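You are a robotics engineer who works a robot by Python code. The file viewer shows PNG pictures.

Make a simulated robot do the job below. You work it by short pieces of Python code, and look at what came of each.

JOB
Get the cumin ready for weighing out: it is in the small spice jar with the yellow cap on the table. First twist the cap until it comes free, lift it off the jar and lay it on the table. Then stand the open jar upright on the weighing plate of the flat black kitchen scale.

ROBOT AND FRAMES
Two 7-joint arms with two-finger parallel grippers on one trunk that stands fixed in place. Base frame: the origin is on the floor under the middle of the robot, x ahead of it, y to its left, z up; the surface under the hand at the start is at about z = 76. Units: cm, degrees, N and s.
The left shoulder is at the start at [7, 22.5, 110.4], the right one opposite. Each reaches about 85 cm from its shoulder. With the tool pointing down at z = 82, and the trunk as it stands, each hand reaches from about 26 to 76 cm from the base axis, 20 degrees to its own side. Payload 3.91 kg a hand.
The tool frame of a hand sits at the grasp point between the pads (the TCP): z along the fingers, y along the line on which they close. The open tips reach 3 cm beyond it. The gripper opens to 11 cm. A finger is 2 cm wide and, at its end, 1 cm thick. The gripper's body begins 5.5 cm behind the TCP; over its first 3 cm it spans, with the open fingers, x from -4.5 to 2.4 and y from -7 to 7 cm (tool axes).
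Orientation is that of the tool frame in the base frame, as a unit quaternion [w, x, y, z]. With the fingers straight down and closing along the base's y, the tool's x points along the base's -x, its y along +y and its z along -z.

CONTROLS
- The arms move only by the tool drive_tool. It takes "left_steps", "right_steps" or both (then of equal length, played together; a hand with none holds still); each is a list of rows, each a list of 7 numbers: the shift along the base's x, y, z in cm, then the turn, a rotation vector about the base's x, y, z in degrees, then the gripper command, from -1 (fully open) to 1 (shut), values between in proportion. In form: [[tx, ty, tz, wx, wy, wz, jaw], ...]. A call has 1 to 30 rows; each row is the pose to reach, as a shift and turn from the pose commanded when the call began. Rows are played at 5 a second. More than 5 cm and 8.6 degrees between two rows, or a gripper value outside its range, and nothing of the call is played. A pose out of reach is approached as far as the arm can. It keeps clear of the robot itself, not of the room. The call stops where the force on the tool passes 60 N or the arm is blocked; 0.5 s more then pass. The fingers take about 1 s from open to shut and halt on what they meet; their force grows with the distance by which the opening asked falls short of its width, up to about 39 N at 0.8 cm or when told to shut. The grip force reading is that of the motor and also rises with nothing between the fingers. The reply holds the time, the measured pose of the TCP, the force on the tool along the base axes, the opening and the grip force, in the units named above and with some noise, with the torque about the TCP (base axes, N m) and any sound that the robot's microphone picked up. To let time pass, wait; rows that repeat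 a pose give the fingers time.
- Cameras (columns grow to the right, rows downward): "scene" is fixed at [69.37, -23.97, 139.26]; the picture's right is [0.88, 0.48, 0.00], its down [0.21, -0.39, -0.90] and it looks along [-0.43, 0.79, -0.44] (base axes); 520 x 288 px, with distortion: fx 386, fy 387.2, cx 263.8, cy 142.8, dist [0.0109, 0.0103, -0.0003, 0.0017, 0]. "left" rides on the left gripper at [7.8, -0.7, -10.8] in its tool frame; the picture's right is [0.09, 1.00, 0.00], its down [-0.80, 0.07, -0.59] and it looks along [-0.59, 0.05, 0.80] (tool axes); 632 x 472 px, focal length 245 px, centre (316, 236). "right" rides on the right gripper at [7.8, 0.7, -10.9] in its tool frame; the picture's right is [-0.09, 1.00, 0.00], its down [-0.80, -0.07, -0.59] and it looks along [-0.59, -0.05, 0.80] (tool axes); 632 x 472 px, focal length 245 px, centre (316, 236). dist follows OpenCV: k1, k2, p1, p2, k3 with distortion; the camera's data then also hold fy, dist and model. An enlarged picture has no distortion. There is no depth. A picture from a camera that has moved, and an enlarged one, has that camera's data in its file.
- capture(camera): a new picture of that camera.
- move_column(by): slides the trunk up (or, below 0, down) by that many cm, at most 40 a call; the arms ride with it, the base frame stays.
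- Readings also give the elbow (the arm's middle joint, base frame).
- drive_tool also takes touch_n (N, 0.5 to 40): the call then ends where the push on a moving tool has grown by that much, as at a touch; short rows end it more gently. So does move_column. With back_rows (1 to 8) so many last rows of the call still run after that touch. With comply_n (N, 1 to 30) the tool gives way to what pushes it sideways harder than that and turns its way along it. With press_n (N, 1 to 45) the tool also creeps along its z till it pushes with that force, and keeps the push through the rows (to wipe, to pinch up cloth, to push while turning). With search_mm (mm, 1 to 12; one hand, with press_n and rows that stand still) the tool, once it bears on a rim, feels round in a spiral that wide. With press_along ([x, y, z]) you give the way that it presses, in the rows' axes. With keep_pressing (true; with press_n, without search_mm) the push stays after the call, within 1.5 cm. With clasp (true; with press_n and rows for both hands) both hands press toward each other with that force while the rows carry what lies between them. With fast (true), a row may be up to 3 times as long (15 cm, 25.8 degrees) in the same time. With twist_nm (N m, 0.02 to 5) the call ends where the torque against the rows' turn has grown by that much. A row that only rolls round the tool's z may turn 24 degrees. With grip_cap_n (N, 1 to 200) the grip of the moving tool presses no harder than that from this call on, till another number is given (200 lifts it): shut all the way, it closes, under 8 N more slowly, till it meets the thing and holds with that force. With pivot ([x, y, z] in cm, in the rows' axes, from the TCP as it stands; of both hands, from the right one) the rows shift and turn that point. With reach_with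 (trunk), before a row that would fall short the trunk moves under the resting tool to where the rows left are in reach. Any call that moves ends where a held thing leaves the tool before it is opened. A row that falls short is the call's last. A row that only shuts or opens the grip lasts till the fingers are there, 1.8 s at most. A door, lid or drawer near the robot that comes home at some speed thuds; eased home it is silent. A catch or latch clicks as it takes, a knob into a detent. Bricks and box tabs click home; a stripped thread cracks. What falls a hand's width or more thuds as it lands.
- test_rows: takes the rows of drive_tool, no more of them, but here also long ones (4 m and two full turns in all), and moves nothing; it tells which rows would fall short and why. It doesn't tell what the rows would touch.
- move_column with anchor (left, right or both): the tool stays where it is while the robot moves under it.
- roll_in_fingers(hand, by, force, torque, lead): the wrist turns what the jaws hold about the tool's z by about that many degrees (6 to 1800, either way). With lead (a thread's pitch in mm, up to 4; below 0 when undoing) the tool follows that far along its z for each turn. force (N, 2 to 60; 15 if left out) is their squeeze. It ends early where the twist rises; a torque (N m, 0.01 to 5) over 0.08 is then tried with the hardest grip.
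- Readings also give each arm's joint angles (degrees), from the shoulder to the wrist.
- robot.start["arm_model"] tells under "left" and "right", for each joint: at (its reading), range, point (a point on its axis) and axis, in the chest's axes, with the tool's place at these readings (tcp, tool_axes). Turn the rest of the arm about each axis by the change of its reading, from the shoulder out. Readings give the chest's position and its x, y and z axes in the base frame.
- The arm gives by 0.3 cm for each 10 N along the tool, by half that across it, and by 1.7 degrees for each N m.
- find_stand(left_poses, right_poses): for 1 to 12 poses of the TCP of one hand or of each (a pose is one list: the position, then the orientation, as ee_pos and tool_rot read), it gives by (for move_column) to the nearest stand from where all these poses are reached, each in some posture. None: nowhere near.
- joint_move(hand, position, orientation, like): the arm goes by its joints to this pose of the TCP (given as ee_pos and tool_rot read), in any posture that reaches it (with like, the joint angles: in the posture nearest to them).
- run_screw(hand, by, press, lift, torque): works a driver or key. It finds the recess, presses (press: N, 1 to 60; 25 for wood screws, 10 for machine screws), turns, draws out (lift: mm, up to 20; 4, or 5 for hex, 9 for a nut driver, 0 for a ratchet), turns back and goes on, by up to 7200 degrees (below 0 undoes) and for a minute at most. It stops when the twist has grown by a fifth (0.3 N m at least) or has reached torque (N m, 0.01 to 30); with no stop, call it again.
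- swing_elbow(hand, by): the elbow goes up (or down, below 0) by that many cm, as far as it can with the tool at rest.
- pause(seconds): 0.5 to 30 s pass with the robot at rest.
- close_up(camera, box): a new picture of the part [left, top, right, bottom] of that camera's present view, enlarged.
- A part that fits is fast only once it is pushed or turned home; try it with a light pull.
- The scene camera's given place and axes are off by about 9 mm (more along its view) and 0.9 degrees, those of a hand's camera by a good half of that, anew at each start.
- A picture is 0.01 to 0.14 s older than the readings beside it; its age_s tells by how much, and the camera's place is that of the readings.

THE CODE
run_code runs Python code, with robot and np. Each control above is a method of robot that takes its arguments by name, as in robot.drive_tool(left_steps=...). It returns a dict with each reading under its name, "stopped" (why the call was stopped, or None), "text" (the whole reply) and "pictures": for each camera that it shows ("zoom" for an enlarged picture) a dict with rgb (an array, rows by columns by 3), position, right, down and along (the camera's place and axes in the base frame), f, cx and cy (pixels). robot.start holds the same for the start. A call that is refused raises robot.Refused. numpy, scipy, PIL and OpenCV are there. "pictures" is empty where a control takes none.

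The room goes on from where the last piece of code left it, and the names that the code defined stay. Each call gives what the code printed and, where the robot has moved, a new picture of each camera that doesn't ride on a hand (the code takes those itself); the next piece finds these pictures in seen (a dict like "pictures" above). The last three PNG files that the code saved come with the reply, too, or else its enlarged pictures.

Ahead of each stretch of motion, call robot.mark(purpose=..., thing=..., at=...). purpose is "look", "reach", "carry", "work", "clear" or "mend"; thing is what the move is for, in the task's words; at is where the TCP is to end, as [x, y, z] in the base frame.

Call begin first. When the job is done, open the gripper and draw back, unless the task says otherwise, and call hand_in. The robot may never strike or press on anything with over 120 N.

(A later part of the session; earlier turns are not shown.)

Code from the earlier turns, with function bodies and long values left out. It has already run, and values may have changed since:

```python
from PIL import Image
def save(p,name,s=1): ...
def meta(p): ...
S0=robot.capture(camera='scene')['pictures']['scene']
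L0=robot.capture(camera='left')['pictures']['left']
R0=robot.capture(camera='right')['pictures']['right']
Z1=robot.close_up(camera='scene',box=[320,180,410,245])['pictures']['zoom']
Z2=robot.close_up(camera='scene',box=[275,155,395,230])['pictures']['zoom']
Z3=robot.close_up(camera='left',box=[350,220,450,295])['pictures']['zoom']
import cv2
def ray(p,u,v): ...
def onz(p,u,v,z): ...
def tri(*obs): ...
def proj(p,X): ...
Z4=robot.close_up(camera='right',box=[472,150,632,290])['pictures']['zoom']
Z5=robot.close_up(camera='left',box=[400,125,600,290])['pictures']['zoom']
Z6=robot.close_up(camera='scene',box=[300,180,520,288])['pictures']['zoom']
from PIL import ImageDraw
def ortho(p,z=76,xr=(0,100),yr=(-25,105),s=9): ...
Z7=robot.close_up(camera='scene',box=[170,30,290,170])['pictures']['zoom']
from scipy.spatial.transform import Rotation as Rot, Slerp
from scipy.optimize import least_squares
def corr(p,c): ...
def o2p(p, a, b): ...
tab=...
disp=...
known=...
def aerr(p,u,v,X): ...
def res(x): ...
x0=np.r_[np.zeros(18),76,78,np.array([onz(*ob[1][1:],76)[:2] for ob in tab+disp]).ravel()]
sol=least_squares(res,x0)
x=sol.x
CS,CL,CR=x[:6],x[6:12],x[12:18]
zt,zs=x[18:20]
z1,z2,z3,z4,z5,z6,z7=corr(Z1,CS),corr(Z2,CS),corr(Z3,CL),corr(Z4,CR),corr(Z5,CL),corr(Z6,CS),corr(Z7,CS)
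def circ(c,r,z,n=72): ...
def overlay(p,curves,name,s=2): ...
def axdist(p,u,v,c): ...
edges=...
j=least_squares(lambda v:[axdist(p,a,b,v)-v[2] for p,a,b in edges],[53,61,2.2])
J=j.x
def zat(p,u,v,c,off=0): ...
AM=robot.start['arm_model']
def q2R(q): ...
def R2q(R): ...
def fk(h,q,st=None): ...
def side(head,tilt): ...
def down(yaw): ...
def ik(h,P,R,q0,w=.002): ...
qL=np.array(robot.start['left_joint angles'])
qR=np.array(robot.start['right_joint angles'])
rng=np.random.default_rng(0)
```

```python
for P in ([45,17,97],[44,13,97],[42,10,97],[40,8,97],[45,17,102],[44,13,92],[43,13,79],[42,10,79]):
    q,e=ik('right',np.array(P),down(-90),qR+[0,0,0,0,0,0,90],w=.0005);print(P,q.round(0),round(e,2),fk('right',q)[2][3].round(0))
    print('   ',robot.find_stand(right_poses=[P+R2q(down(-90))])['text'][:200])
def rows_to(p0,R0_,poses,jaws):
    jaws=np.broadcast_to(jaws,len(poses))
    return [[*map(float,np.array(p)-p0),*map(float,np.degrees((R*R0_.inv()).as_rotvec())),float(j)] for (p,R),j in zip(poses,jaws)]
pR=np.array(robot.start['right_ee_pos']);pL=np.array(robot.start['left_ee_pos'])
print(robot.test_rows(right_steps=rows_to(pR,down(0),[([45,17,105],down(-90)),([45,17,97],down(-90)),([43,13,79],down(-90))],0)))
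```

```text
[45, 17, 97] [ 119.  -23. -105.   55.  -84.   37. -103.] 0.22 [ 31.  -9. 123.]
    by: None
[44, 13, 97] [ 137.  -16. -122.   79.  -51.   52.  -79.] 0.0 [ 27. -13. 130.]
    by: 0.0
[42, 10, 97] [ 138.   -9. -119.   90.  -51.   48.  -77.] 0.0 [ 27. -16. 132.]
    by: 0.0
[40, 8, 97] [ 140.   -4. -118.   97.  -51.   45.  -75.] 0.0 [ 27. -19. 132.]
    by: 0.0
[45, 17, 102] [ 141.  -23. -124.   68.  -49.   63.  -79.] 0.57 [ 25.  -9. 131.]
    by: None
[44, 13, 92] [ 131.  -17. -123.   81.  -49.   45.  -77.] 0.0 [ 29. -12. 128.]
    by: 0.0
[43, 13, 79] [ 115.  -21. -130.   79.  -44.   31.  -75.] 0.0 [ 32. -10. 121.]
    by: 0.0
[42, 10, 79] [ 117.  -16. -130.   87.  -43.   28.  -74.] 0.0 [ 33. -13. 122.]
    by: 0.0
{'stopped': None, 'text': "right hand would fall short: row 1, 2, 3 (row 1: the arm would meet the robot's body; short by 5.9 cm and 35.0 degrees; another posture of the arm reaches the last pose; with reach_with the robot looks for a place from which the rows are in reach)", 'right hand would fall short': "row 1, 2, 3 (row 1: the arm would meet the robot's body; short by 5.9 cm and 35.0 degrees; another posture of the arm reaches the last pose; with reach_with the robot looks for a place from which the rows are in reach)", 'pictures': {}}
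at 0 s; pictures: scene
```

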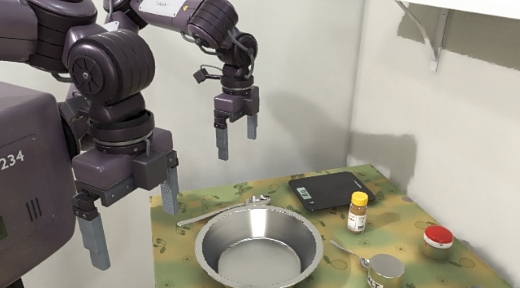

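```python
def resample(fn,dp=3.0,da=7.5,N=400,ease=True,nmin=4):
    s=np.linspace(0,1,N);ps=[fn(t) for t in s]
    c=[0]
    for (a,A),(b,B) in zip(ps[:-1],ps[1:]):
        c.append(c[-1]+max(np.linalg.norm(b-a)/dp,np.degrees((B*A.inv()).magnitude())/da,1e-9))
    n=max(int(np.ceil(c[-1]+2)),nmin)
    w=np.ones(n)
    if ease: w[0]=w[-1]=.33;w[1]=w[-2]=.72
    u=np.cumsum(w)/w.sum()*c[-1]
    return [fn(float(np.interp(k,c,s))) for k in u]
RG=side(4,14);zG=RG.as_matrix()[:,2]
PG=np.array([J[0],J[1],81.0])-1.0*zG
PP=PG-4.5*zG+[0,0,2.0]
qP,e=ik('left',PP,RG,np.array([-30,105,-15,90,45,-4,-81.]),w=.0005);print(PG,PP,qP,e)
p0,r0,_=fk('left',qL)
def fn(s):
    p,r,_=fk('left',qL+(qP-qL)*s);return p+(1-s)*(pL-p0),Rot.from_rotvec((1-s)*(down(0)*r0.inv()).as_rotvec())*r
path=resample(fn,3.5,8.0)
for p,r in path: print(p,r.as_matrix()[:,2],r.as_matrix()[:,0])
print(len(path))
rowsL=rows_to(pL,down(0),path,np.linspace(-1,-.5,len(path)))
print(robot.test_rows(left_steps=rowsL+rows_to(pL,down(0),[(PG,RG)],0))['text'])
for y in (-90,-135):
  print(robot.test_rows(right_steps=rows_to(pR,down(0),[([43,8,102],down(y)),([43,8,93],down(y)),([43,9,79],down(y))],0))['text'])
```

```text
[51.93 60.24 81.24] [47.58 59.94 84.33] [-30.31 108.78 -42.09  90.12  56.35  -8.93 -70.9 ] 3.5477951104588675e-05
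[ 29.18  42.5  103.92] [ 0.01 -0.   -1.  ] [-1.    0.04 -0.01]
[ 30.4   42.64 103.28] [ 0.03 -0.01 -1.  ] [-0.99  0.14 -0.03]
[ 32.11  42.81 102.35] [ 0.07 -0.03 -1.  ] [-0.96  0.27 -0.07]
[ 33.82  42.97 101.4 ] [ 0.1  -0.05 -0.99] [-0.91  0.39 -0.11]
[ 35.53  43.11 100.42] [ 0.14 -0.06 -0.99] [-0.85  0.5  -0.15]
[37.24 43.26 99.42] [ 0.18 -0.08 -0.98] [-0.77  0.61 -0.19]
[38.92 43.43 98.4 ] [ 0.22 -0.1  -0.97] [-0.68  0.7  -0.23]
[40.58 43.61 97.37] [ 0.26 -0.12 -0.96] [-0.57  0.78 -0.25]
[42.2  43.84 96.34] [ 0.31 -0.14 -0.94] [-0.46  0.85 -0.27]
[43.76 44.11 95.31] [ 0.35 -0.15 -0.92] [-0.34  0.9  -0.28]
[45.26 44.44 94.28] [ 0.4  -0.16 -0.9 ] [-0.22  0.94 -0.27]
[46.67 44.85 93.27] [ 0.45 -0.18 -0.88] [-0.1   0.97 -0.24]
[47.98 45.35 92.27] [ 0.5  -0.18 -0.85] [ 0.02  0.98 -0.2 ]
[49.17 45.94 91.3 ] [ 0.54 -0.19 -0.82] [ 0.13  0.98 -0.14]
[50.21 46.63 90.36] [ 0.59 -0.19 -0.78] [ 0.23  0.97 -0.06]
[51.09 47.42 89.46] [ 0.64 -0.18 -0.75] [0.31 0.95 0.03]
[51.79 48.3  88.61] [ 0.68 -0.18 -0.71] [0.37 0.92 0.13]
[52.3  49.28 87.82] [ 0.73 -0.16 -0.67] [0.42 0.88 0.24]
[52.61 50.33 87.09] [ 0.77 -0.15 -0.62] [0.45 0.82 0.35]
[52.71 51.45 86.43] [ 0.81 -0.13 -0.58] [0.46 0.76 0.47]
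[52.6  52.63 85.85] [ 0.84 -0.1  -0.53] [0.45 0.68 0.58]
[52.27 53.83 85.36] [ 0.87 -0.08 -0.49] [0.43 0.59 0.68]
[51.74 55.06 84.95] [ 0.9  -0.05 -0.44] [0.4  0.49 0.77]
[51.   56.29 84.64] [ 0.92 -0.02 -0.39] [0.37 0.39 0.85]
[50.07 57.52 84.43] [ 0.94  0.01 -0.34] [0.33 0.27 0.91]
[48.95 58.72 84.33] [ 0.96  0.04 -0.29] [0.28 0.15 0.95]
[48.03 59.56 84.32] [ 0.96  0.06 -0.26] [0.25 0.06 0.97]
[47.58 59.94 84.33] [ 0.97  0.07 -0.24] [0.24 0.02 0.97]
28
every row is in reach
every row is in reach
every row is in reach
at 0 s; pictures: scene
```

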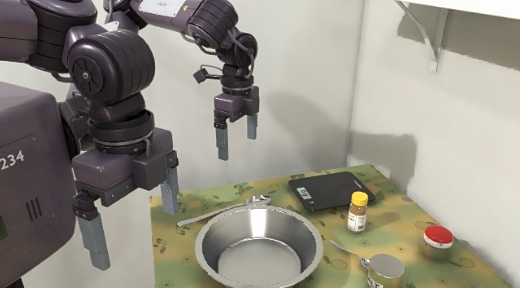

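```python
def box(x,y,z,st=.7):
    g=[np.linspace(a,b,max(2,int((b-a)/st)+1)) for a,b in (x,y,z)]
    return np.stack(np.meshgrid(*g),-1).reshape(-1,3)
def hand_pts(w):
    t=np.linspace(0,2*np.pi,24)
    cyl=np.array([[r*np.cos(a),r*np.sin(a),z] for a in t for z,r in [(-11,3.8),(-12.5,4),(-14,4),(-16,4.5),(-19,5),(-22,4.5)]])
    return np.vstack([box((-1,1),(w/2,w/2+1),(0,3)),box((-1,1),(-w/2-1,-w/2),(0,3)),box((-1.2,1.2),(w/2,w/2+1.7),(-5.5,.5)),box((-1.2,1.2),(-w/2-1.7,-w/2),(-5.5,.5)),
      box((-2.4,2.4),(-7,7),(-10.7,-5.5)),box((-4.5,-2.4),(-1.8,1.8),(-10,-5.5)),box((7,10.2),(-2.2,2.2),(-14.3,-10.8)),cyl])
def dcyl(P,c,r,z0,z1):
    a=np.hypot(P[:,0]-c[0],P[:,1]-c[1])-r;b=np.maximum(z0-P[:,2],P[:,2]-z1)
    return float(np.min(np.where((a<0)&(b<0),np.maximum(a,b),np.hypot(np.maximum(a,0),np.maximum(b,0)))))
SC=np.array([41.53,72.83])
def dscale(P):
    u=((P[:,:2]-SC)@[.7,.714]);v=((P[:,:2]-SC)@[-.714,.7])
    return float(np.min(np.linalg.norm(np.maximum(np.stack([abs(u)-10.9,abs(v)-8.6,P[:,2]-78.1],1),0),axis=1)))
def clear(path,ws,jar=True):
    out=[]
    for (p,r),w in zip(path,np.broadcast_to(ws,len(path))):
        P=r.apply(hand_pts(w))+p
        out.append([dcyl(P,J,2.2,76,86.4) if jar else 99,dcyl(P,(37.5,36.3),14.3,76,83),dscale(P),P[:,2].min()-76.05,dcyl(P,(55,10),5,76,83),dcyl(P,(64,45),3.8,76,83)])
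    return np.array(out)
def bez(*C):
    C=[np.array(c,float) for c in C]
    def f(s):
        Q=C
        while len(Q)>1: Q=[a*(1-s)+b*s for a,b in zip(Q[:-1],Q[1:])]
        return Q[0]
    return f
b=bez(pL,[38,58.5,98],PP)
path=resample(lambda s:(b(s),fn(s)[1]),3.5,8.0)
ws=np.linspace(11,8.2,len(path))
print(clear(path+[(PG,RG)],np.r_[ws,8.2])[10:])
rowsL=rows_to(pL,down(0),path,1-2*ws/11)
print(len(rowsL),robot.test_rows(left_steps=rowsL+rows_to(pL,down(0),[(PG,RG)],0))['text'])
RM=side(-35,14);PM=np.array([43,8,87])-RM.as_matrix()[:,2]
RS=side(30,14)
print(robot.test_rows(left_steps=rowsL[1::2]+rows_to(pL,down(0),[(PG,RG),(PG+[0,0,10],RG),([48,30,92],side(-20,14)),(PM,RM),([46,35,93],side(-10,14)),([42,73,90],RS),([42,73,83],RS)],0))['text'])
```

```text
[[16.01 11.14 20.15 18.01 41.81 24.99]
 [15.3  10.3  18.39 16.99 41.89 24.37]
 [14.66  9.53 16.59 15.98 41.79 23.79]
 [14.06  8.7  14.77 14.99 41.65 23.21]
 [13.33  8.13 13.08 14.06 41.48 22.63]
 [12.59  7.9  11.62 13.15 41.3  22.  ]
 [11.81  8.07 10.46 12.16 41.09 21.32]
 [10.43  8.61  9.31 11.26 40.87 20.57]
 [ 8.95  9.28  8.4  10.44 40.63 19.75]
 [ 7.61 10.11  7.68  9.72 40.39 18.86]
 [ 6.43  9.53  7.07  9.08 40.16 17.92]
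 [ 5.44  8.52  6.55  8.53 39.97 16.94]
 [ 4.61  7.37  6.13  8.06 39.83 15.96]
 [ 3.94  6.6   5.8   7.64 39.66 15.02]
 [ 3.38  5.39  5.55  7.27 39.52 14.17]
 [ 2.92  3.51  4.51  6.56 39.5  13.44]
 [ 2.61  2.52  3.6   5.65 39.45 12.9 ]
 [ 2.45  2.12  3.19  5.24 39.4  12.68]
 [ 1.9   2.38  0.84  2.16 38.58  9.65]]
28 every row is in reach
left hand would fall short: row 17, 18, 19, 20 (row 17: joint 1, 7 at its end (1 is at the shoulder); short by 7.8 cm and 86.0 degrees; another posture of the arm reaches the last pose; with reach_with the robot looks for a place from which the rows are in reach)
at 0 s; pictures: scene
```

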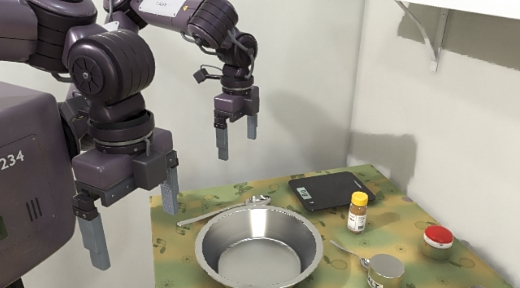

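```python
def unwrap(rows):
    rows=[list(r) for r in rows];prev=np.zeros(3)
    for r in rows:
        v=np.array(r[3:6]);n=np.linalg.norm(v)
        if n>1e-6:
            v2=v/n*(n-360)
            if np.linalg.norm(v2-prev)<np.linalg.norm(v-prev): v=v2
        r[3:6]=map(float,v);prev=v
    return rows
print(np.array(rowsL)[-3:])
for hd in (-25,-35,-45):
    RM=side(hd,14);PM=np.array([43,8,87])-RM.as_matrix()[:,2]
    print(hd,robot.test_rows(left_steps=unwrap(rowsL[1::2]+rows_to(pL,down(0),[(PG,RG),(PG+[0,0,10],RG),([48,30,92],side(-15,14)),(PM,RM),([46,35,93],side(-10,14)),([42,73,90],RS),([42,73,83],RS)],0)))['text'])
```

```text
[[  18.13   17.35  -18.72  102.29   -5.09 -138.01   -0.53]
 [  18.7    17.46  -19.51  106.86    0.9  -138.97   -0.51]
 [  18.96   17.51  -19.88  108.85    3.8  -139.33   -0.49]]
-25 every row is in reach
-35 every row is in reach
-45 every row is in reach
at 0 s; pictures: scene
```

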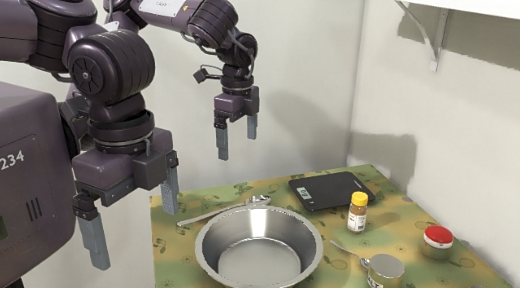

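```python
robot.mark(purpose='reach',thing='small spice jar with the yellow cap',at=list(map(float,PG)))
r=robot.drive_tool(left_steps=rowsL);print(r['text'])
cL=(PP.copy(),RG)
L1=robot.capture(camera='left')['pictures']['left']
def jarc(c,z0): return [circ(c,2.18,z0+.15),circ(c,2.18,z0+7.3),circ(c,1.97,z0+8.55),circ(c,1.97,z0+10.3)]
overlay(corr(L1,CL),jarc(J,zt),'l1.png')
Z=robot.close_up(camera='scene',box=[220,130,420,250])['pictures']['zoom'];save(Z,'z.png',2)
```

```text
clock: 6.9
left_ee_pos: [47.54, 59.66, 84.43]
left_tool_rot: [-0.02, 0.788, 0.028, 0.615]
left_wrist_force: [0.4, -0.6, 0.3]
left_torque: [0.01, 0.01, -0.01]
left_grip_width: 8.23
left_grip_force: 0.0
left_joint angles: [42.2, 101.2, -93.9, 94.7, 37.5, 1.7, -85.7]
left_elbow: [4.1, 52.2, 113.16]
right_ee_pos: [37.34, 4.23, 110.02]
right_tool_rot: [-0.001, 0.0, 1.0, -0.001]
right_wrist_force: [-0.3, -0.8, -0.6]
right_torque: [-0.04, 0.0, 0.01]
right_grip_width: 11.01
right_grip_force: 0.1
right_joint angles: [156.6, 4.4, -114.5, 98.7, -58.6, 62.7, -172.2]
right_elbow: [19.68, -23.1, 137.71]
left joints allow a turn about the tool's z of: [90.0, -260.0]
trunk travel left (down, up): [-59.9, 34.1]
chest position: [0.24, 0.31, 110.44]
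chest axes: [[1.0, 0.0, -0.0025], [0.0, 1.0, -0.0026], [0.0025, 0.0026, 1.0]]
at 7 s; pictures: scene, l1.png, z.png
```

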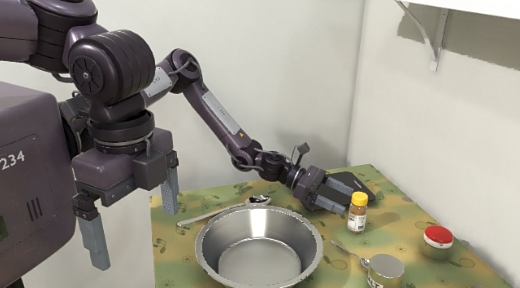

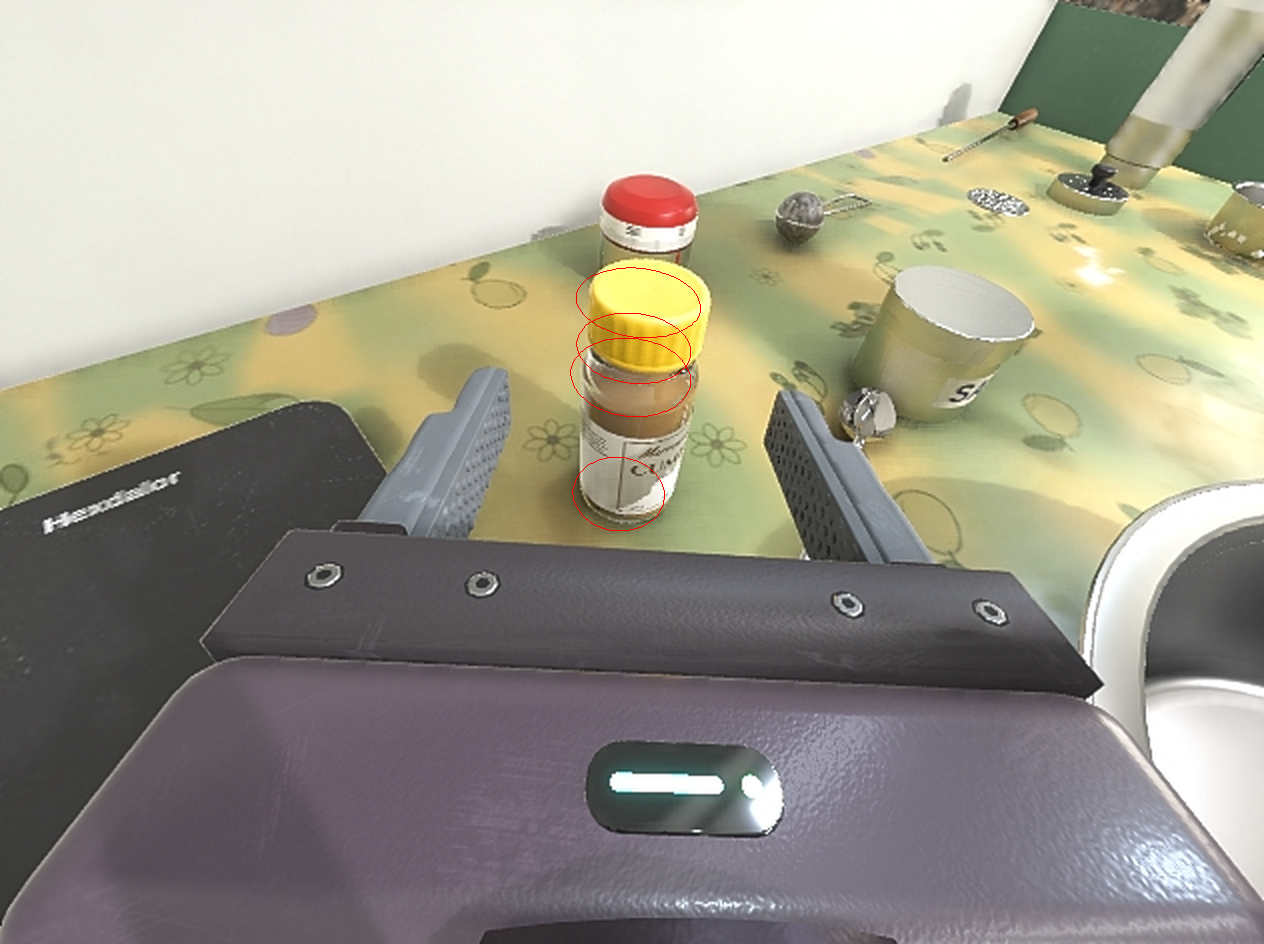

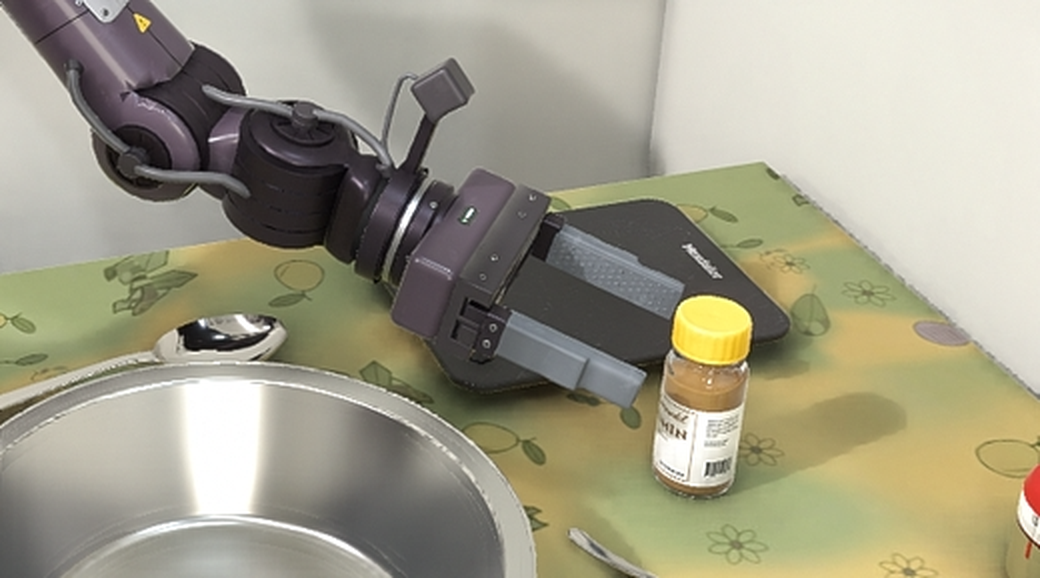

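```python
rr=robot.close_up(camera='left',box=[220,120,420,270]);Z8=rr['pictures']['zoom'];save(Z8,'z8.png',2);print(rr['text'],meta(Z8),meta(L1))
Z9=robot.close_up(camera='scene',box=[295,165,385,240])['pictures']['zoom'];save(Z9,'z9.png',3)
```

```text
3.15 times; it has an f, cx and cy of its own {'position': array([38.94, 59.85, 94.62]), 'right': array([ 0.09, -0.99,  0.09]), 'down': array([-0.77, -0.12, -0.63]), 'along': array([ 0.64, -0.01, -0.77]), 'f': 770.9, 'cx': 303.4, 'cy': 365.0, 'age_s': 0.034} {'position': array([38.94, 59.85, 94.62]), 'right': array([ 0.09, -0.99,  0.09]), 'down': array([-0.77, -0.12, -0.63]), 'along': array([ 0.64, -0.01, -0.77]), 'f': 245.0, 'cx': 316.0, 'cy': 236.0, 'age_s': 0.034}
at 7 s; pictures: z8.png, z9.png
```

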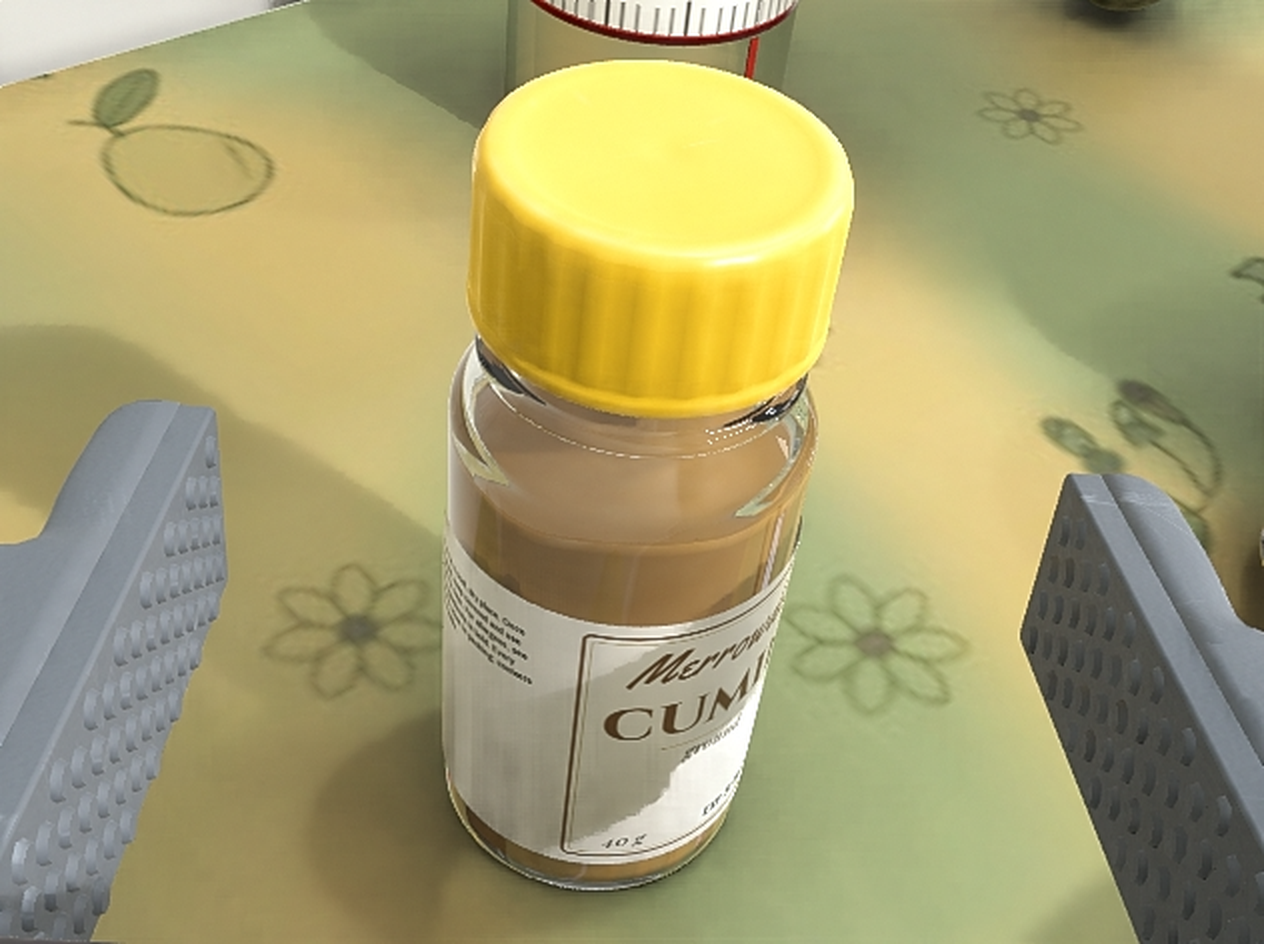

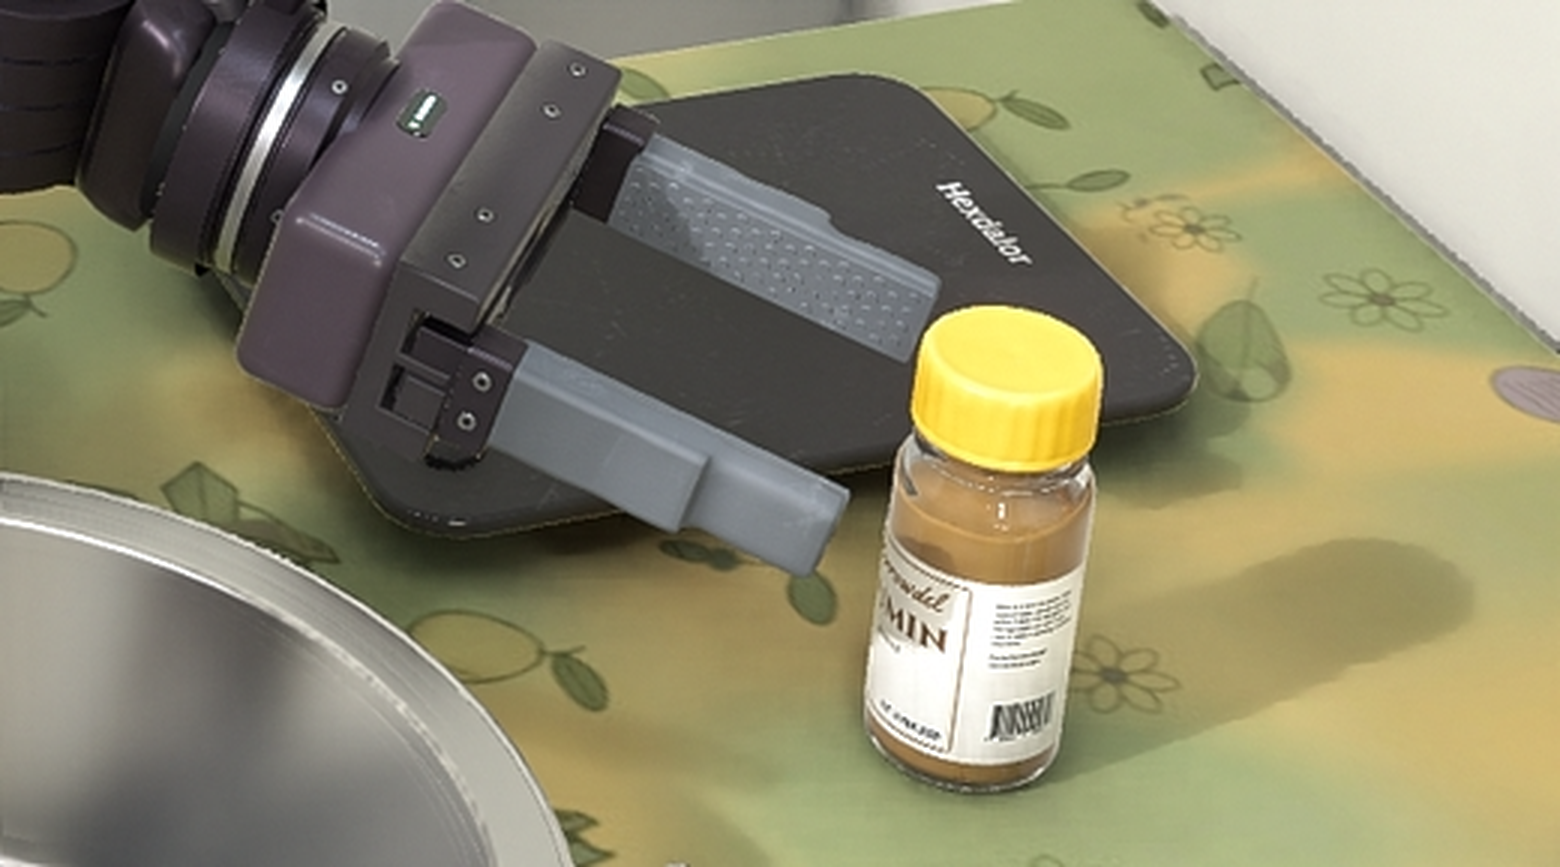

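```python
T1=(np.array(r['left_ee_pos']),q2R(r['left_tool_rot']));TR0=(pR,q2R(robot.start['right_tool_rot']))
tab[0].append(('l',Z8,874/2,643/2));tab[2].append(('l',Z8,1030/2,116/2));tab[3].append(('l',L1,97/2,433/2))
tab+=[[('s',Z9,1117/3,676/3),('l',Z8,356/2,629/2)],[('s',Z9,1382/3,299/3),('l',L1,196/2,366/2)]]
# tool points: g=(a,b,sx,y1,y2,sz,dw)
tip=lambda sx,sy,w:(lambda g:[sx*g[0],sy*(w/2+g[6]),g[1]])
scr=lambda i:(lambda g:[g[2],[-g[3],-g[4],g[4],g[3]][i],g[5]])
tp=[('l',Z8,215/2,407/2,T1,tip(1,-1,8.23)),('l',Z8,227/2,578/2,T1,tip(-1,-1,8.23)),('l',Z8,1068/2,474/2,T1,tip(1,1,8.23)),('l',Z8,1020/2,636/2,T1,tip(-1,1,8.23)),
('s',Z9,940/3,285/3,T1,tip(1,-1,8.23)),('s',Z9,906/3,362/3,T1,tip(-1,-1,8.23)),('s',Z9,850/3,488/3,T1,tip(1,1,8.23))]
for i in range(4):
    tp.append(('l',L1,*np.array([(324,575),(482,584),(847,604),(990,612)][i])/2,T1,scr(i)))
    tp.append(('s',Z9,*np.array([(577,69),(551,110),(485,214),(457,260)][i])/3,T1,scr(i)))
    tp.append(('r',R0,*np.array([(234,639),(390,631),(792,610),(968,601)][i])/2,TR0,scr(i)))
def res(x):
    C={'s':x[0:6],'l':x[6:12],'r':x[12:18]};zt,zs=x[18:20];g=x[20:27];P=x[27:].reshape(-1,2);r=[]
    r+=list(C['s']/[.7,.7,1,.7,.7,.7])+list(C['l']/.35)+list(C['r']/.35)+[(zt-76)/.5]+list((g-[.95,3,2.4,4.5,2.5,-6.5,0])/[.1,.1,.1,2,2,2,.05])
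    for i,ob in enumerate(tab+disp):
        X=[*P[i],zt if i<len(tab) else zs]
        for k,p,u,v in ob: r+=list(aerr(corr(p,C[k]),u,v,X)/((0.03 if k=='s' else .08) if p['f']>500 else .15))
    for p,u,v,X in known: r+=list(aerr(corr(p,C['s']),u,v,X)/.15)
    for k,p,u,v,T,f in tp: r+=list(aerr(corr(p,C[k]),u,v,T[0]+T[1].apply(f(g)))/(.04 if k=='s' else .2))
    return np.array(r)
def fit():
    global CS,CL,CR,zt,zs,G,sol
    x0=np.r_[np.zeros(18),76,78,[.95,3,2.4,4.5,2.5,-6.5,0],np.array([onz(*ob[1][1:],76)[:2] for ob in tab+disp]).ravel()]
    sol=least_squares(res,x0);x=sol.x
    CS,CL,CR=x[:6],x[6:12],x[12:18];zt,zs=x[18:20];G=x[20:27]
    print(sol.cost,x[:18].reshape(3,6),x[18:27]);print(np.sqrt(np.diag(np.linalg.inv(sol.jac.T@sol.jac)))[:20])
fit()
z1,z2,z3,z4,z8,z9=corr(Z1,CS),corr(Z2,CS),corr(Z3,CL),corr(Z4,CR),corr(Z8,CL),corr(Z9,CS)
edges=[(z1,362/2,415/2),(z1,380/2,270/2),(z1,515/2,432/2),(z1,540/2,260/2),(z3,415/2,490/2),(z3,752/2,575/2),(z8,444/2,750/2),(z8,446/2,530/2),(z8,800/2,530/2),(z8,738/2,780/2)]
j=least_squares(lambda v:[axdist(p,a,b,v)-v[2] for p,a,b in edges],[53,61,2.2]);print(j.x,j.fun);J=j.x
print('cap r',axdist(z8,473/2,170/2,J),axdist(z8,853/2,200/2,J),'cap top',zat(z1,475/2,137/2,J),zat(z8,664/2,150/2,J),'cap bottom',zat(z1,470/2,229/2,J,-2),zat(z8,640/2,416/2,J,-2),'base',zat(z8,598/2,891/2,J,-2.1))
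overlay(z8,jarc(J,zt),'z8.png')
print('scale corners',[onz(z2,a/2,b/2,zs) for a,b in [(148,195),(632,120),(852,340),(312,438)]])
```

```text
24.893351142317258 [[ 0.48 -0.17  0.08  0.72  0.64 -0.37]
 [-0.19  0.11  0.12 -0.07 -0.19  0.22]
 [ 0.24  0.06  0.8   0.05 -0.13 -0.05]] [75.95 77.73  1.    3.03  2.34  4.59  2.52 -6.37  0.07]
[0.26 0.17 0.28 0.1  0.16 0.1  0.02 0.06 0.08 0.1  0.05 0.1  0.02 0.06
 0.08 0.15 0.08 0.13 0.06 0.08]
[53.11 60.05  2.18] [-0.02 -0.01  0.02 -0.01 -0.03  0.05 -0.01 -0.03  0.02  0.01]
cap r 1.8828741628275034 1.932975715055275 cap top [53.05 60.04 86.29] [53.11 60.05 86.31] cap bottom [53.64 58.12 84.55] [51.11 59.97 84.59] base [51.   59.72 76.21]
scale corners [array([28.22, 70.88, 77.73]), array([43.44, 86.29, 77.73]), array([55.44, 74.1 , 77.73]), array([40.22, 58.69, 77.73])]
at 7 s; pictures: z8.png
```

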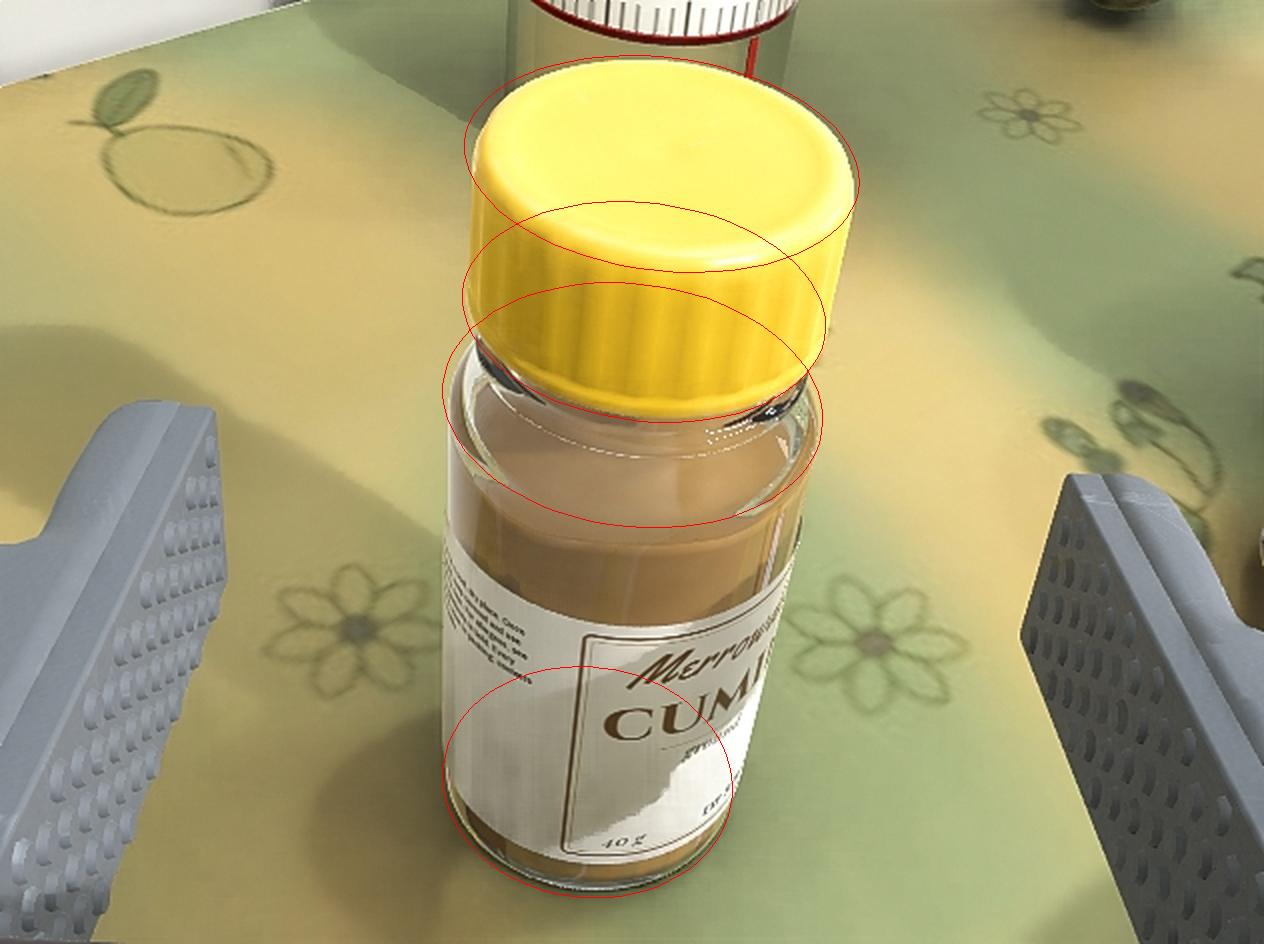

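```python
zt=76.0
PG=np.array([J[0],J[1],81.0])-1.0*zG
robot.mark(purpose='reach',thing='small spice jar with the yellow cap',at=list(map(float,PG)))
st=(T1[0]+PP)/2
b=bez(st,PG-2.0*zG+[0,0,1.3],PG)
path=resample(lambda s:(b(s),RG),1.6,8)
r=robot.drive_tool(left_steps=rows_to(st,RG,path,np.linspace(-.49,-.2,len(path))));print(r['left_ee_pos'],r['left_wrist_force'],r['stopped'],PG)
e=PG-np.array(r['left_ee_pos'])
if r['stopped'] is None and np.linalg.norm(e)<.6 and np.linalg.norm(r['left_wrist_force'])<4:
    r=robot.drive_tool(left_steps=[[*map(float,e),0,0,0,j] for j in (0,.15,.3,.6,1)]);print(r['text'])
TG=(np.array(r['left_ee_pos']),q2R(r['left_tool_rot']))
ZG=robot.close_up(camera='left',box=[200,20,470,280])['pictures']['zoom'];overlay(corr(ZG,CL),jarc(J,zt),'zg.png')
Z=robot.close_up(camera='scene',box=[295,165,385,240])['pictures']['zoom'];overlay(corr(Z,CS),jarc(J,zt),'z.png')
```

```text
[52.04, 60.01, 81.27] [0.2, -0.6, -0.6] None [52.14 59.99 81.24]
clock: 10.1
left_ee_pos: [52.31, 60.07, 81.25]
left_tool_rot: [-0.021, 0.788, 0.026, 0.615]
left_wrist_force: [0.3, 0.1, 0.6]
left_mean force: [0.33, -0.06, 0.21]
left_torque: [0.03, 0.04, -0.01]
left_grip_width: 4.17
left_grip_force: 38.6
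left_joint angles: [42.6, 90.8, -91.9, 84.1, 35.4, 1.7, -85.5]
left_elbow: [8.24, 52.49, 109.22]
right_ee_pos: [37.35, 4.24, 110.02]
right_tool_rot: [-0.001, 0.0, 1.0, -0.001]
right_wrist_force: [-0.1, 0.3, -0.1]
right_mean force: [0.03, 0.08, -0.07]
right_torque: [0.01, 0.03, 0.02]
right_grip_width: 11.01
right_grip_force: 0.1
right_joint angles: [156.6, 4.4, -114.5, 98.7, -58.6, 62.7, -172.2]
right_elbow: [19.68, -23.1, 137.71]
left joints allow a turn about the tool's z of: [80.0, -250.0]
trunk travel left (down, up): [-59.9, 34.1]
chest position: [0.29, 0.33, 110.44]
chest axes: [[1.0, 0.0, -0.0029], [0.0, 1.0, -0.0028], [0.0029, 0.0028, 1.0]]
at 10 s; pictures: scene, zg.png, z.png
```

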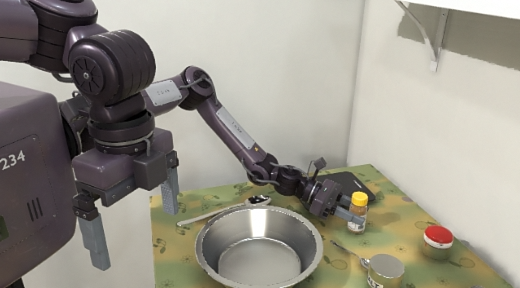

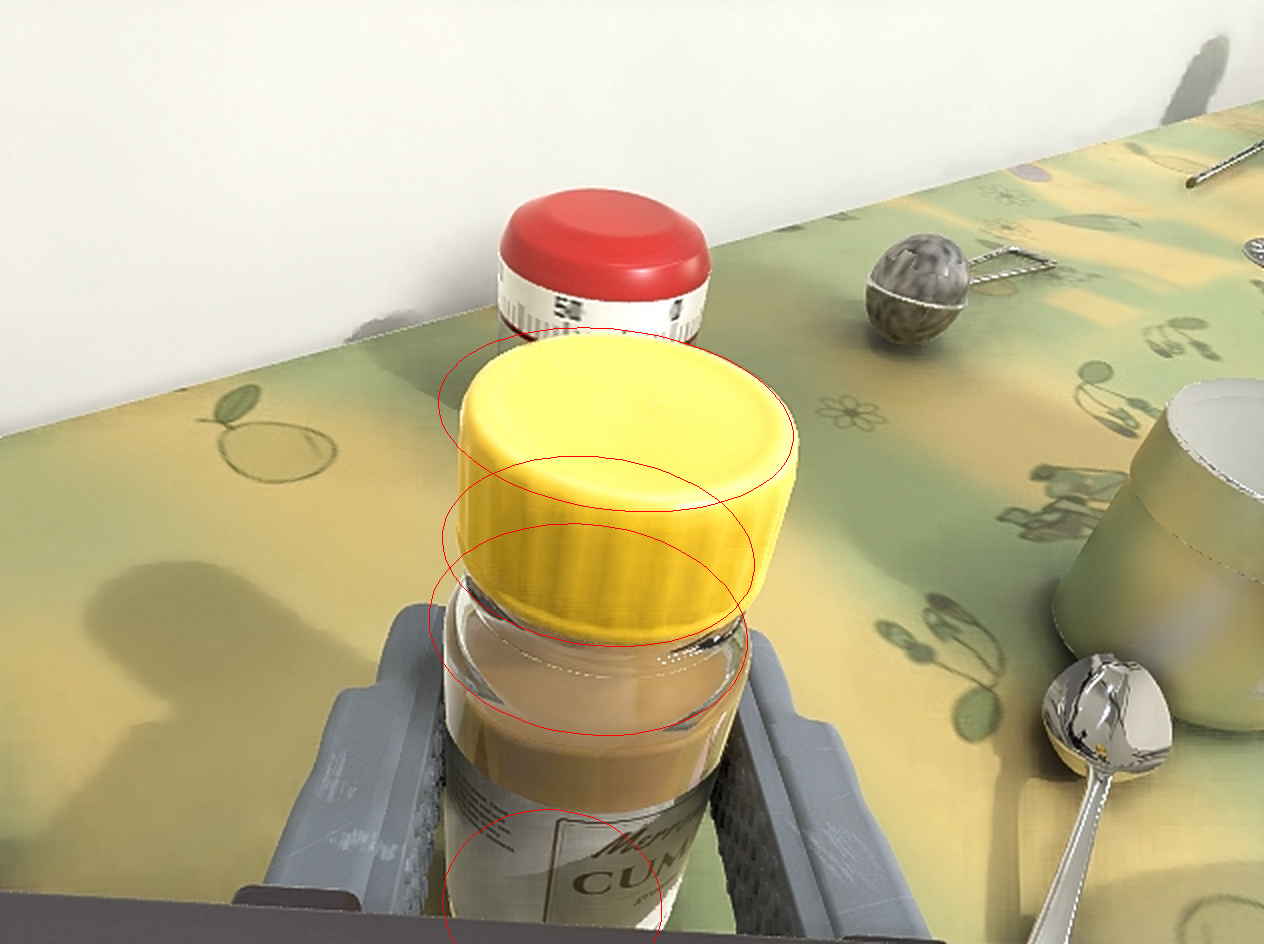

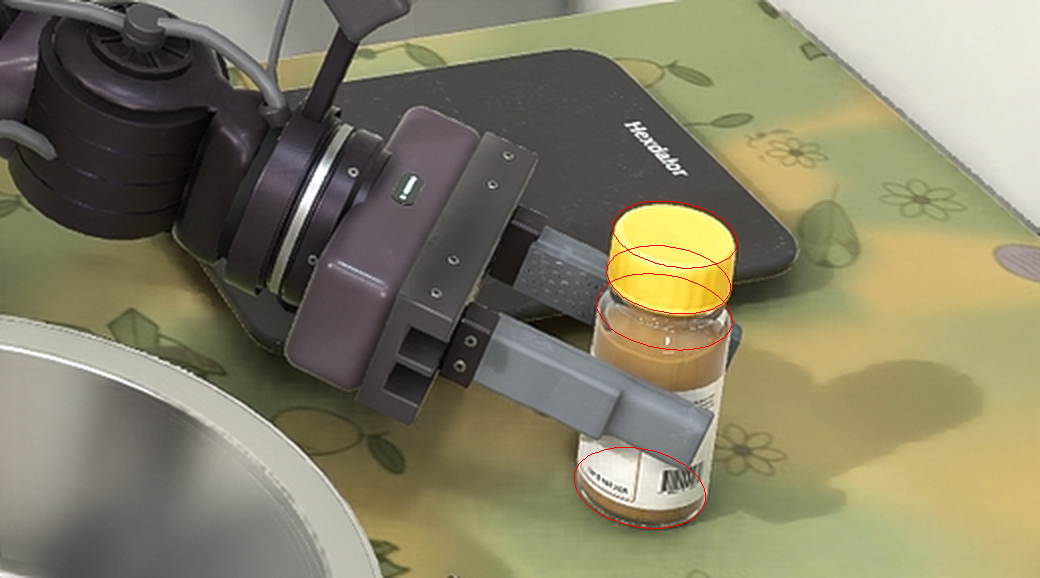

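```python
capT=TG[1].inv().apply(np.array([J[0],J[1]-.1,86.3])-TG[0]);baseT=TG[1].inv().apply(np.array([J[0],J[1]+.05,76.0])-TG[0]);print(capT,baseT)
RM=side(-35,14);PM=np.array([43,8,92.05])-RM.apply(capT);print(PM)
st=TG[0]
b=bez(st,st+[0,0,13],[50,45,95],[45,17,94],PM)
sm=lambda s:(lambda t:t*t*(3-2*t))(np.clip(s,0,1))
pathL=resample(lambda s:(b(s),side(4-39*sm((s-.15)/.85),14)),3.0,8);n=len(pathL)
PR1=np.array([43,8,98.5]);bR=bez(pR,[43,8,109],PR1)
u=np.r_[.4,.75,np.ones(n-4),.75,.4];u=np.cumsum(u)/u.sum()
pathR=[(bR(s),down(-135*s)) for s in u];wR=11-5.2*u
from scipy.spatial import cKDTree
cl=clear(pathL,4.2,jar=False)
for (p,R),(p2,R2),w,c in zip(pathL,pathR,wR,cl):
    jb=p+R.apply(baseT);JP=np.vstack(jarc(jb,jb[2]-.15))
    A=np.vstack([R.apply(hand_pts(4.2))+p,JP]);B=R2.apply(hand_pts(w))+p2
    print(p,c[1:],'jar-bowl %.1f hands %.1f'%(dcyl(JP,(37.5,36.3),14.3,76,83),cKDTree(A).query(B)[0].min()))
rowsL=rows_to(st,RG,pathL,1);rowsR=rows_to(pR,down(0),pathR,1-2*wR/11)
ex=[([43,8,93.5],down(y)) for y in (-135,-90,-45,-5)]
print(n,robot.test_rows(left_steps=rowsL+[rowsL[-1]]*4,right_steps=rowsR+rows_to(pR,down(0),ex,0))['text'])
```

```text
[ 5.09  0.16 -0.46] [-4.9   0.03  2.05]
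[42.45  8.58 87.  ]
[52.3  60.04 82.23] [ 2.27  1.89  3.14 38.34 10.94] jar-bowl 12.0 hands 46.3
[52.25 59.69 84.33] [ 2.5   3.92  5.24 38.07 10.81] jar-bowl 11.6 hands 44.9
[52.06 58.47 87.01] [ 4.03  6.68  7.92 37.04 10.38] jar-bowl 10.5 hands 42.4
[51.73 56.44 89.13] [ 5.27  9.07 10.04 35.42  9.93] jar-bowl 8.7 hands 39.5
[51.32 53.92 90.63] [ 5.47 10.98 11.54 33.56  9.75] jar-bowl 6.8 hands 36.8
[50.86 51.18 91.65] [ 5.64 12.77 12.57 31.61  9.96] jar-bowl 5.3 hands 34.2
[50.38 48.34 92.35] [ 6.31 14.4  13.26 29.66 10.58] jar-bowl 4.4 hands 31.8
[49.88 45.46 92.81] [ 6.77 15.58 13.72 27.76 11.18] jar-bowl 4.6 hands 29.3
[49.37 42.55 93.09] [ 7.05 16.94 14.   25.7  11.42] jar-bowl 4.8 hands 26.9
[48.86 39.63 93.23] [ 7.19 18.44 14.14 23.04 12.01] jar-bowl 5.0 hands 24.6
[48.33 36.72 93.25] [ 7.22 20.04 14.17 20.44 13.07] jar-bowl 5.0 hands 22.5
[47.8  33.8  93.17] [ 7.14 21.72 14.09 17.94 14.54] jar-bowl 4.9 hands 19.9
[47.26 30.89 93.  ] [ 6.96 23.45 13.91 15.59 16.35] jar-bowl 4.8 hands 17.7
[46.71 27.99 92.74] [ 6.7  25.29 13.65 13.42 18.43] jar-bowl 4.5 hands 15.3
[46.15 25.1  92.38] [ 6.34 27.22 13.29 11.51 20.72] jar-bowl 4.1 hands 12.8
[45.58 22.23 91.92] [ 5.89 29.22 12.84  9.93 22.4 ] jar-bowl 3.7 hands 9.7
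[45.   19.38 91.35] [ 5.32 31.27 12.27  8.73 23.94] jar-bowl 4.1 hands 7.2
[44.4  16.56 90.64] [ 4.67 33.37 11.56  7.77 25.67] jar-bowl 5.6 hands 5.6
[43.79 13.8  89.76] [ 4.71 35.48 10.67  6.33 27.55] jar-bowl 7.7 hands 4.0
[43.15 11.14 88.62] [ 5.02 37.29  9.54  5.06 29.53] jar-bowl 9.9 hands 3.2
[42.68  9.34 87.57] [ 4.73 38.48  8.49  4.43 30.98] jar-bowl 11.6 hands 3.5
[42.45  8.58 87.  ] [ 4.47 39.    7.91  4.27 31.63] jar-bowl 12.3 hands 3.7
22 every row is in reach
at 10 s; pictures: scene
```

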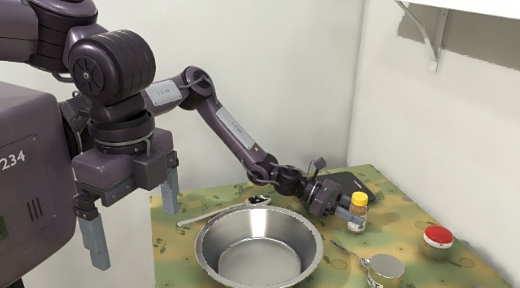

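```python
robot.mark(purpose='carry',thing='small spice jar with the yellow cap',at=list(map(float,PM)))
r=robot.drive_tool(left_steps=rowsL,right_steps=rowsR);print(r['text'])
def pose(r,h): return np.array(r[h+'_ee_pos']),q2R(r[h+'_tool_rot'])
TL2,TR2=pose(r,'left'),pose(r,'right')
cp=TL2[0]+TL2[1].apply(capT);print(cp)
ZA=robot.close_up(camera='left',box=[200,20,470,280])['pictures']['zoom'];overlay(corr(ZA,CL),jarc(cp,cp[2]-10.3),'za.png')
ZB=robot.close_up(camera='right',box=[220,110,420,290])['pictures']['zoom'];overlay(corr(ZB,CR),jarc(cp,cp[2]-10.3),'zb.png')
print(proj(corr(S0,CS),cp))
```

```text
clock: 15.7
left_ee_pos: [42.31, 8.27, 87.01]
left_tool_rot: [0.186, 0.753, -0.236, 0.586]
left_wrist_force: [-0.4, 0.1, -2.2]
left_torque: [0.02, 0.01, -0.02]
left_grip_width: 4.15
left_grip_force: 38.4
left_joint angles: [40.1, 71.1, -91.0, 138.4, 30.9, -25.0, -134.0]
left_elbow: [14.42, 50.34, 101.61]
right_ee_pos: [42.94, 7.95, 98.47]
right_tool_rot: [0.001, 0.923, 0.384, 0.001]
right_wrist_force: [-1.2, -0.5, -0.8]
right_torque: [-0.04, 0.01, 0.0]
right_grip_width: 5.8
right_grip_force: 0.1
right_joint angles: [130.4, -2.5, -109.1, 88.2, -70.2, 40.7, -44.1]
right_elbow: [30.42, -19.5, 129.1]
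left joints allow a turn about the tool's z of: [40.0, -310.0]
right joints allow a turn about the tool's z of: [220.0, -160.0]
trunk travel left (down, up): [-59.9, 34.1]
chest position: [0.3, 0.27, 110.41]
chest axes: [[1.0, 0.0, -0.0033], [0.0, 1.0, -0.0017], [0.0033, 0.0017, 1.0]]
[42.88  7.69 92.06]
[199.   316.33]
at 16 s; pictures: scene, za.png, zb.png
```

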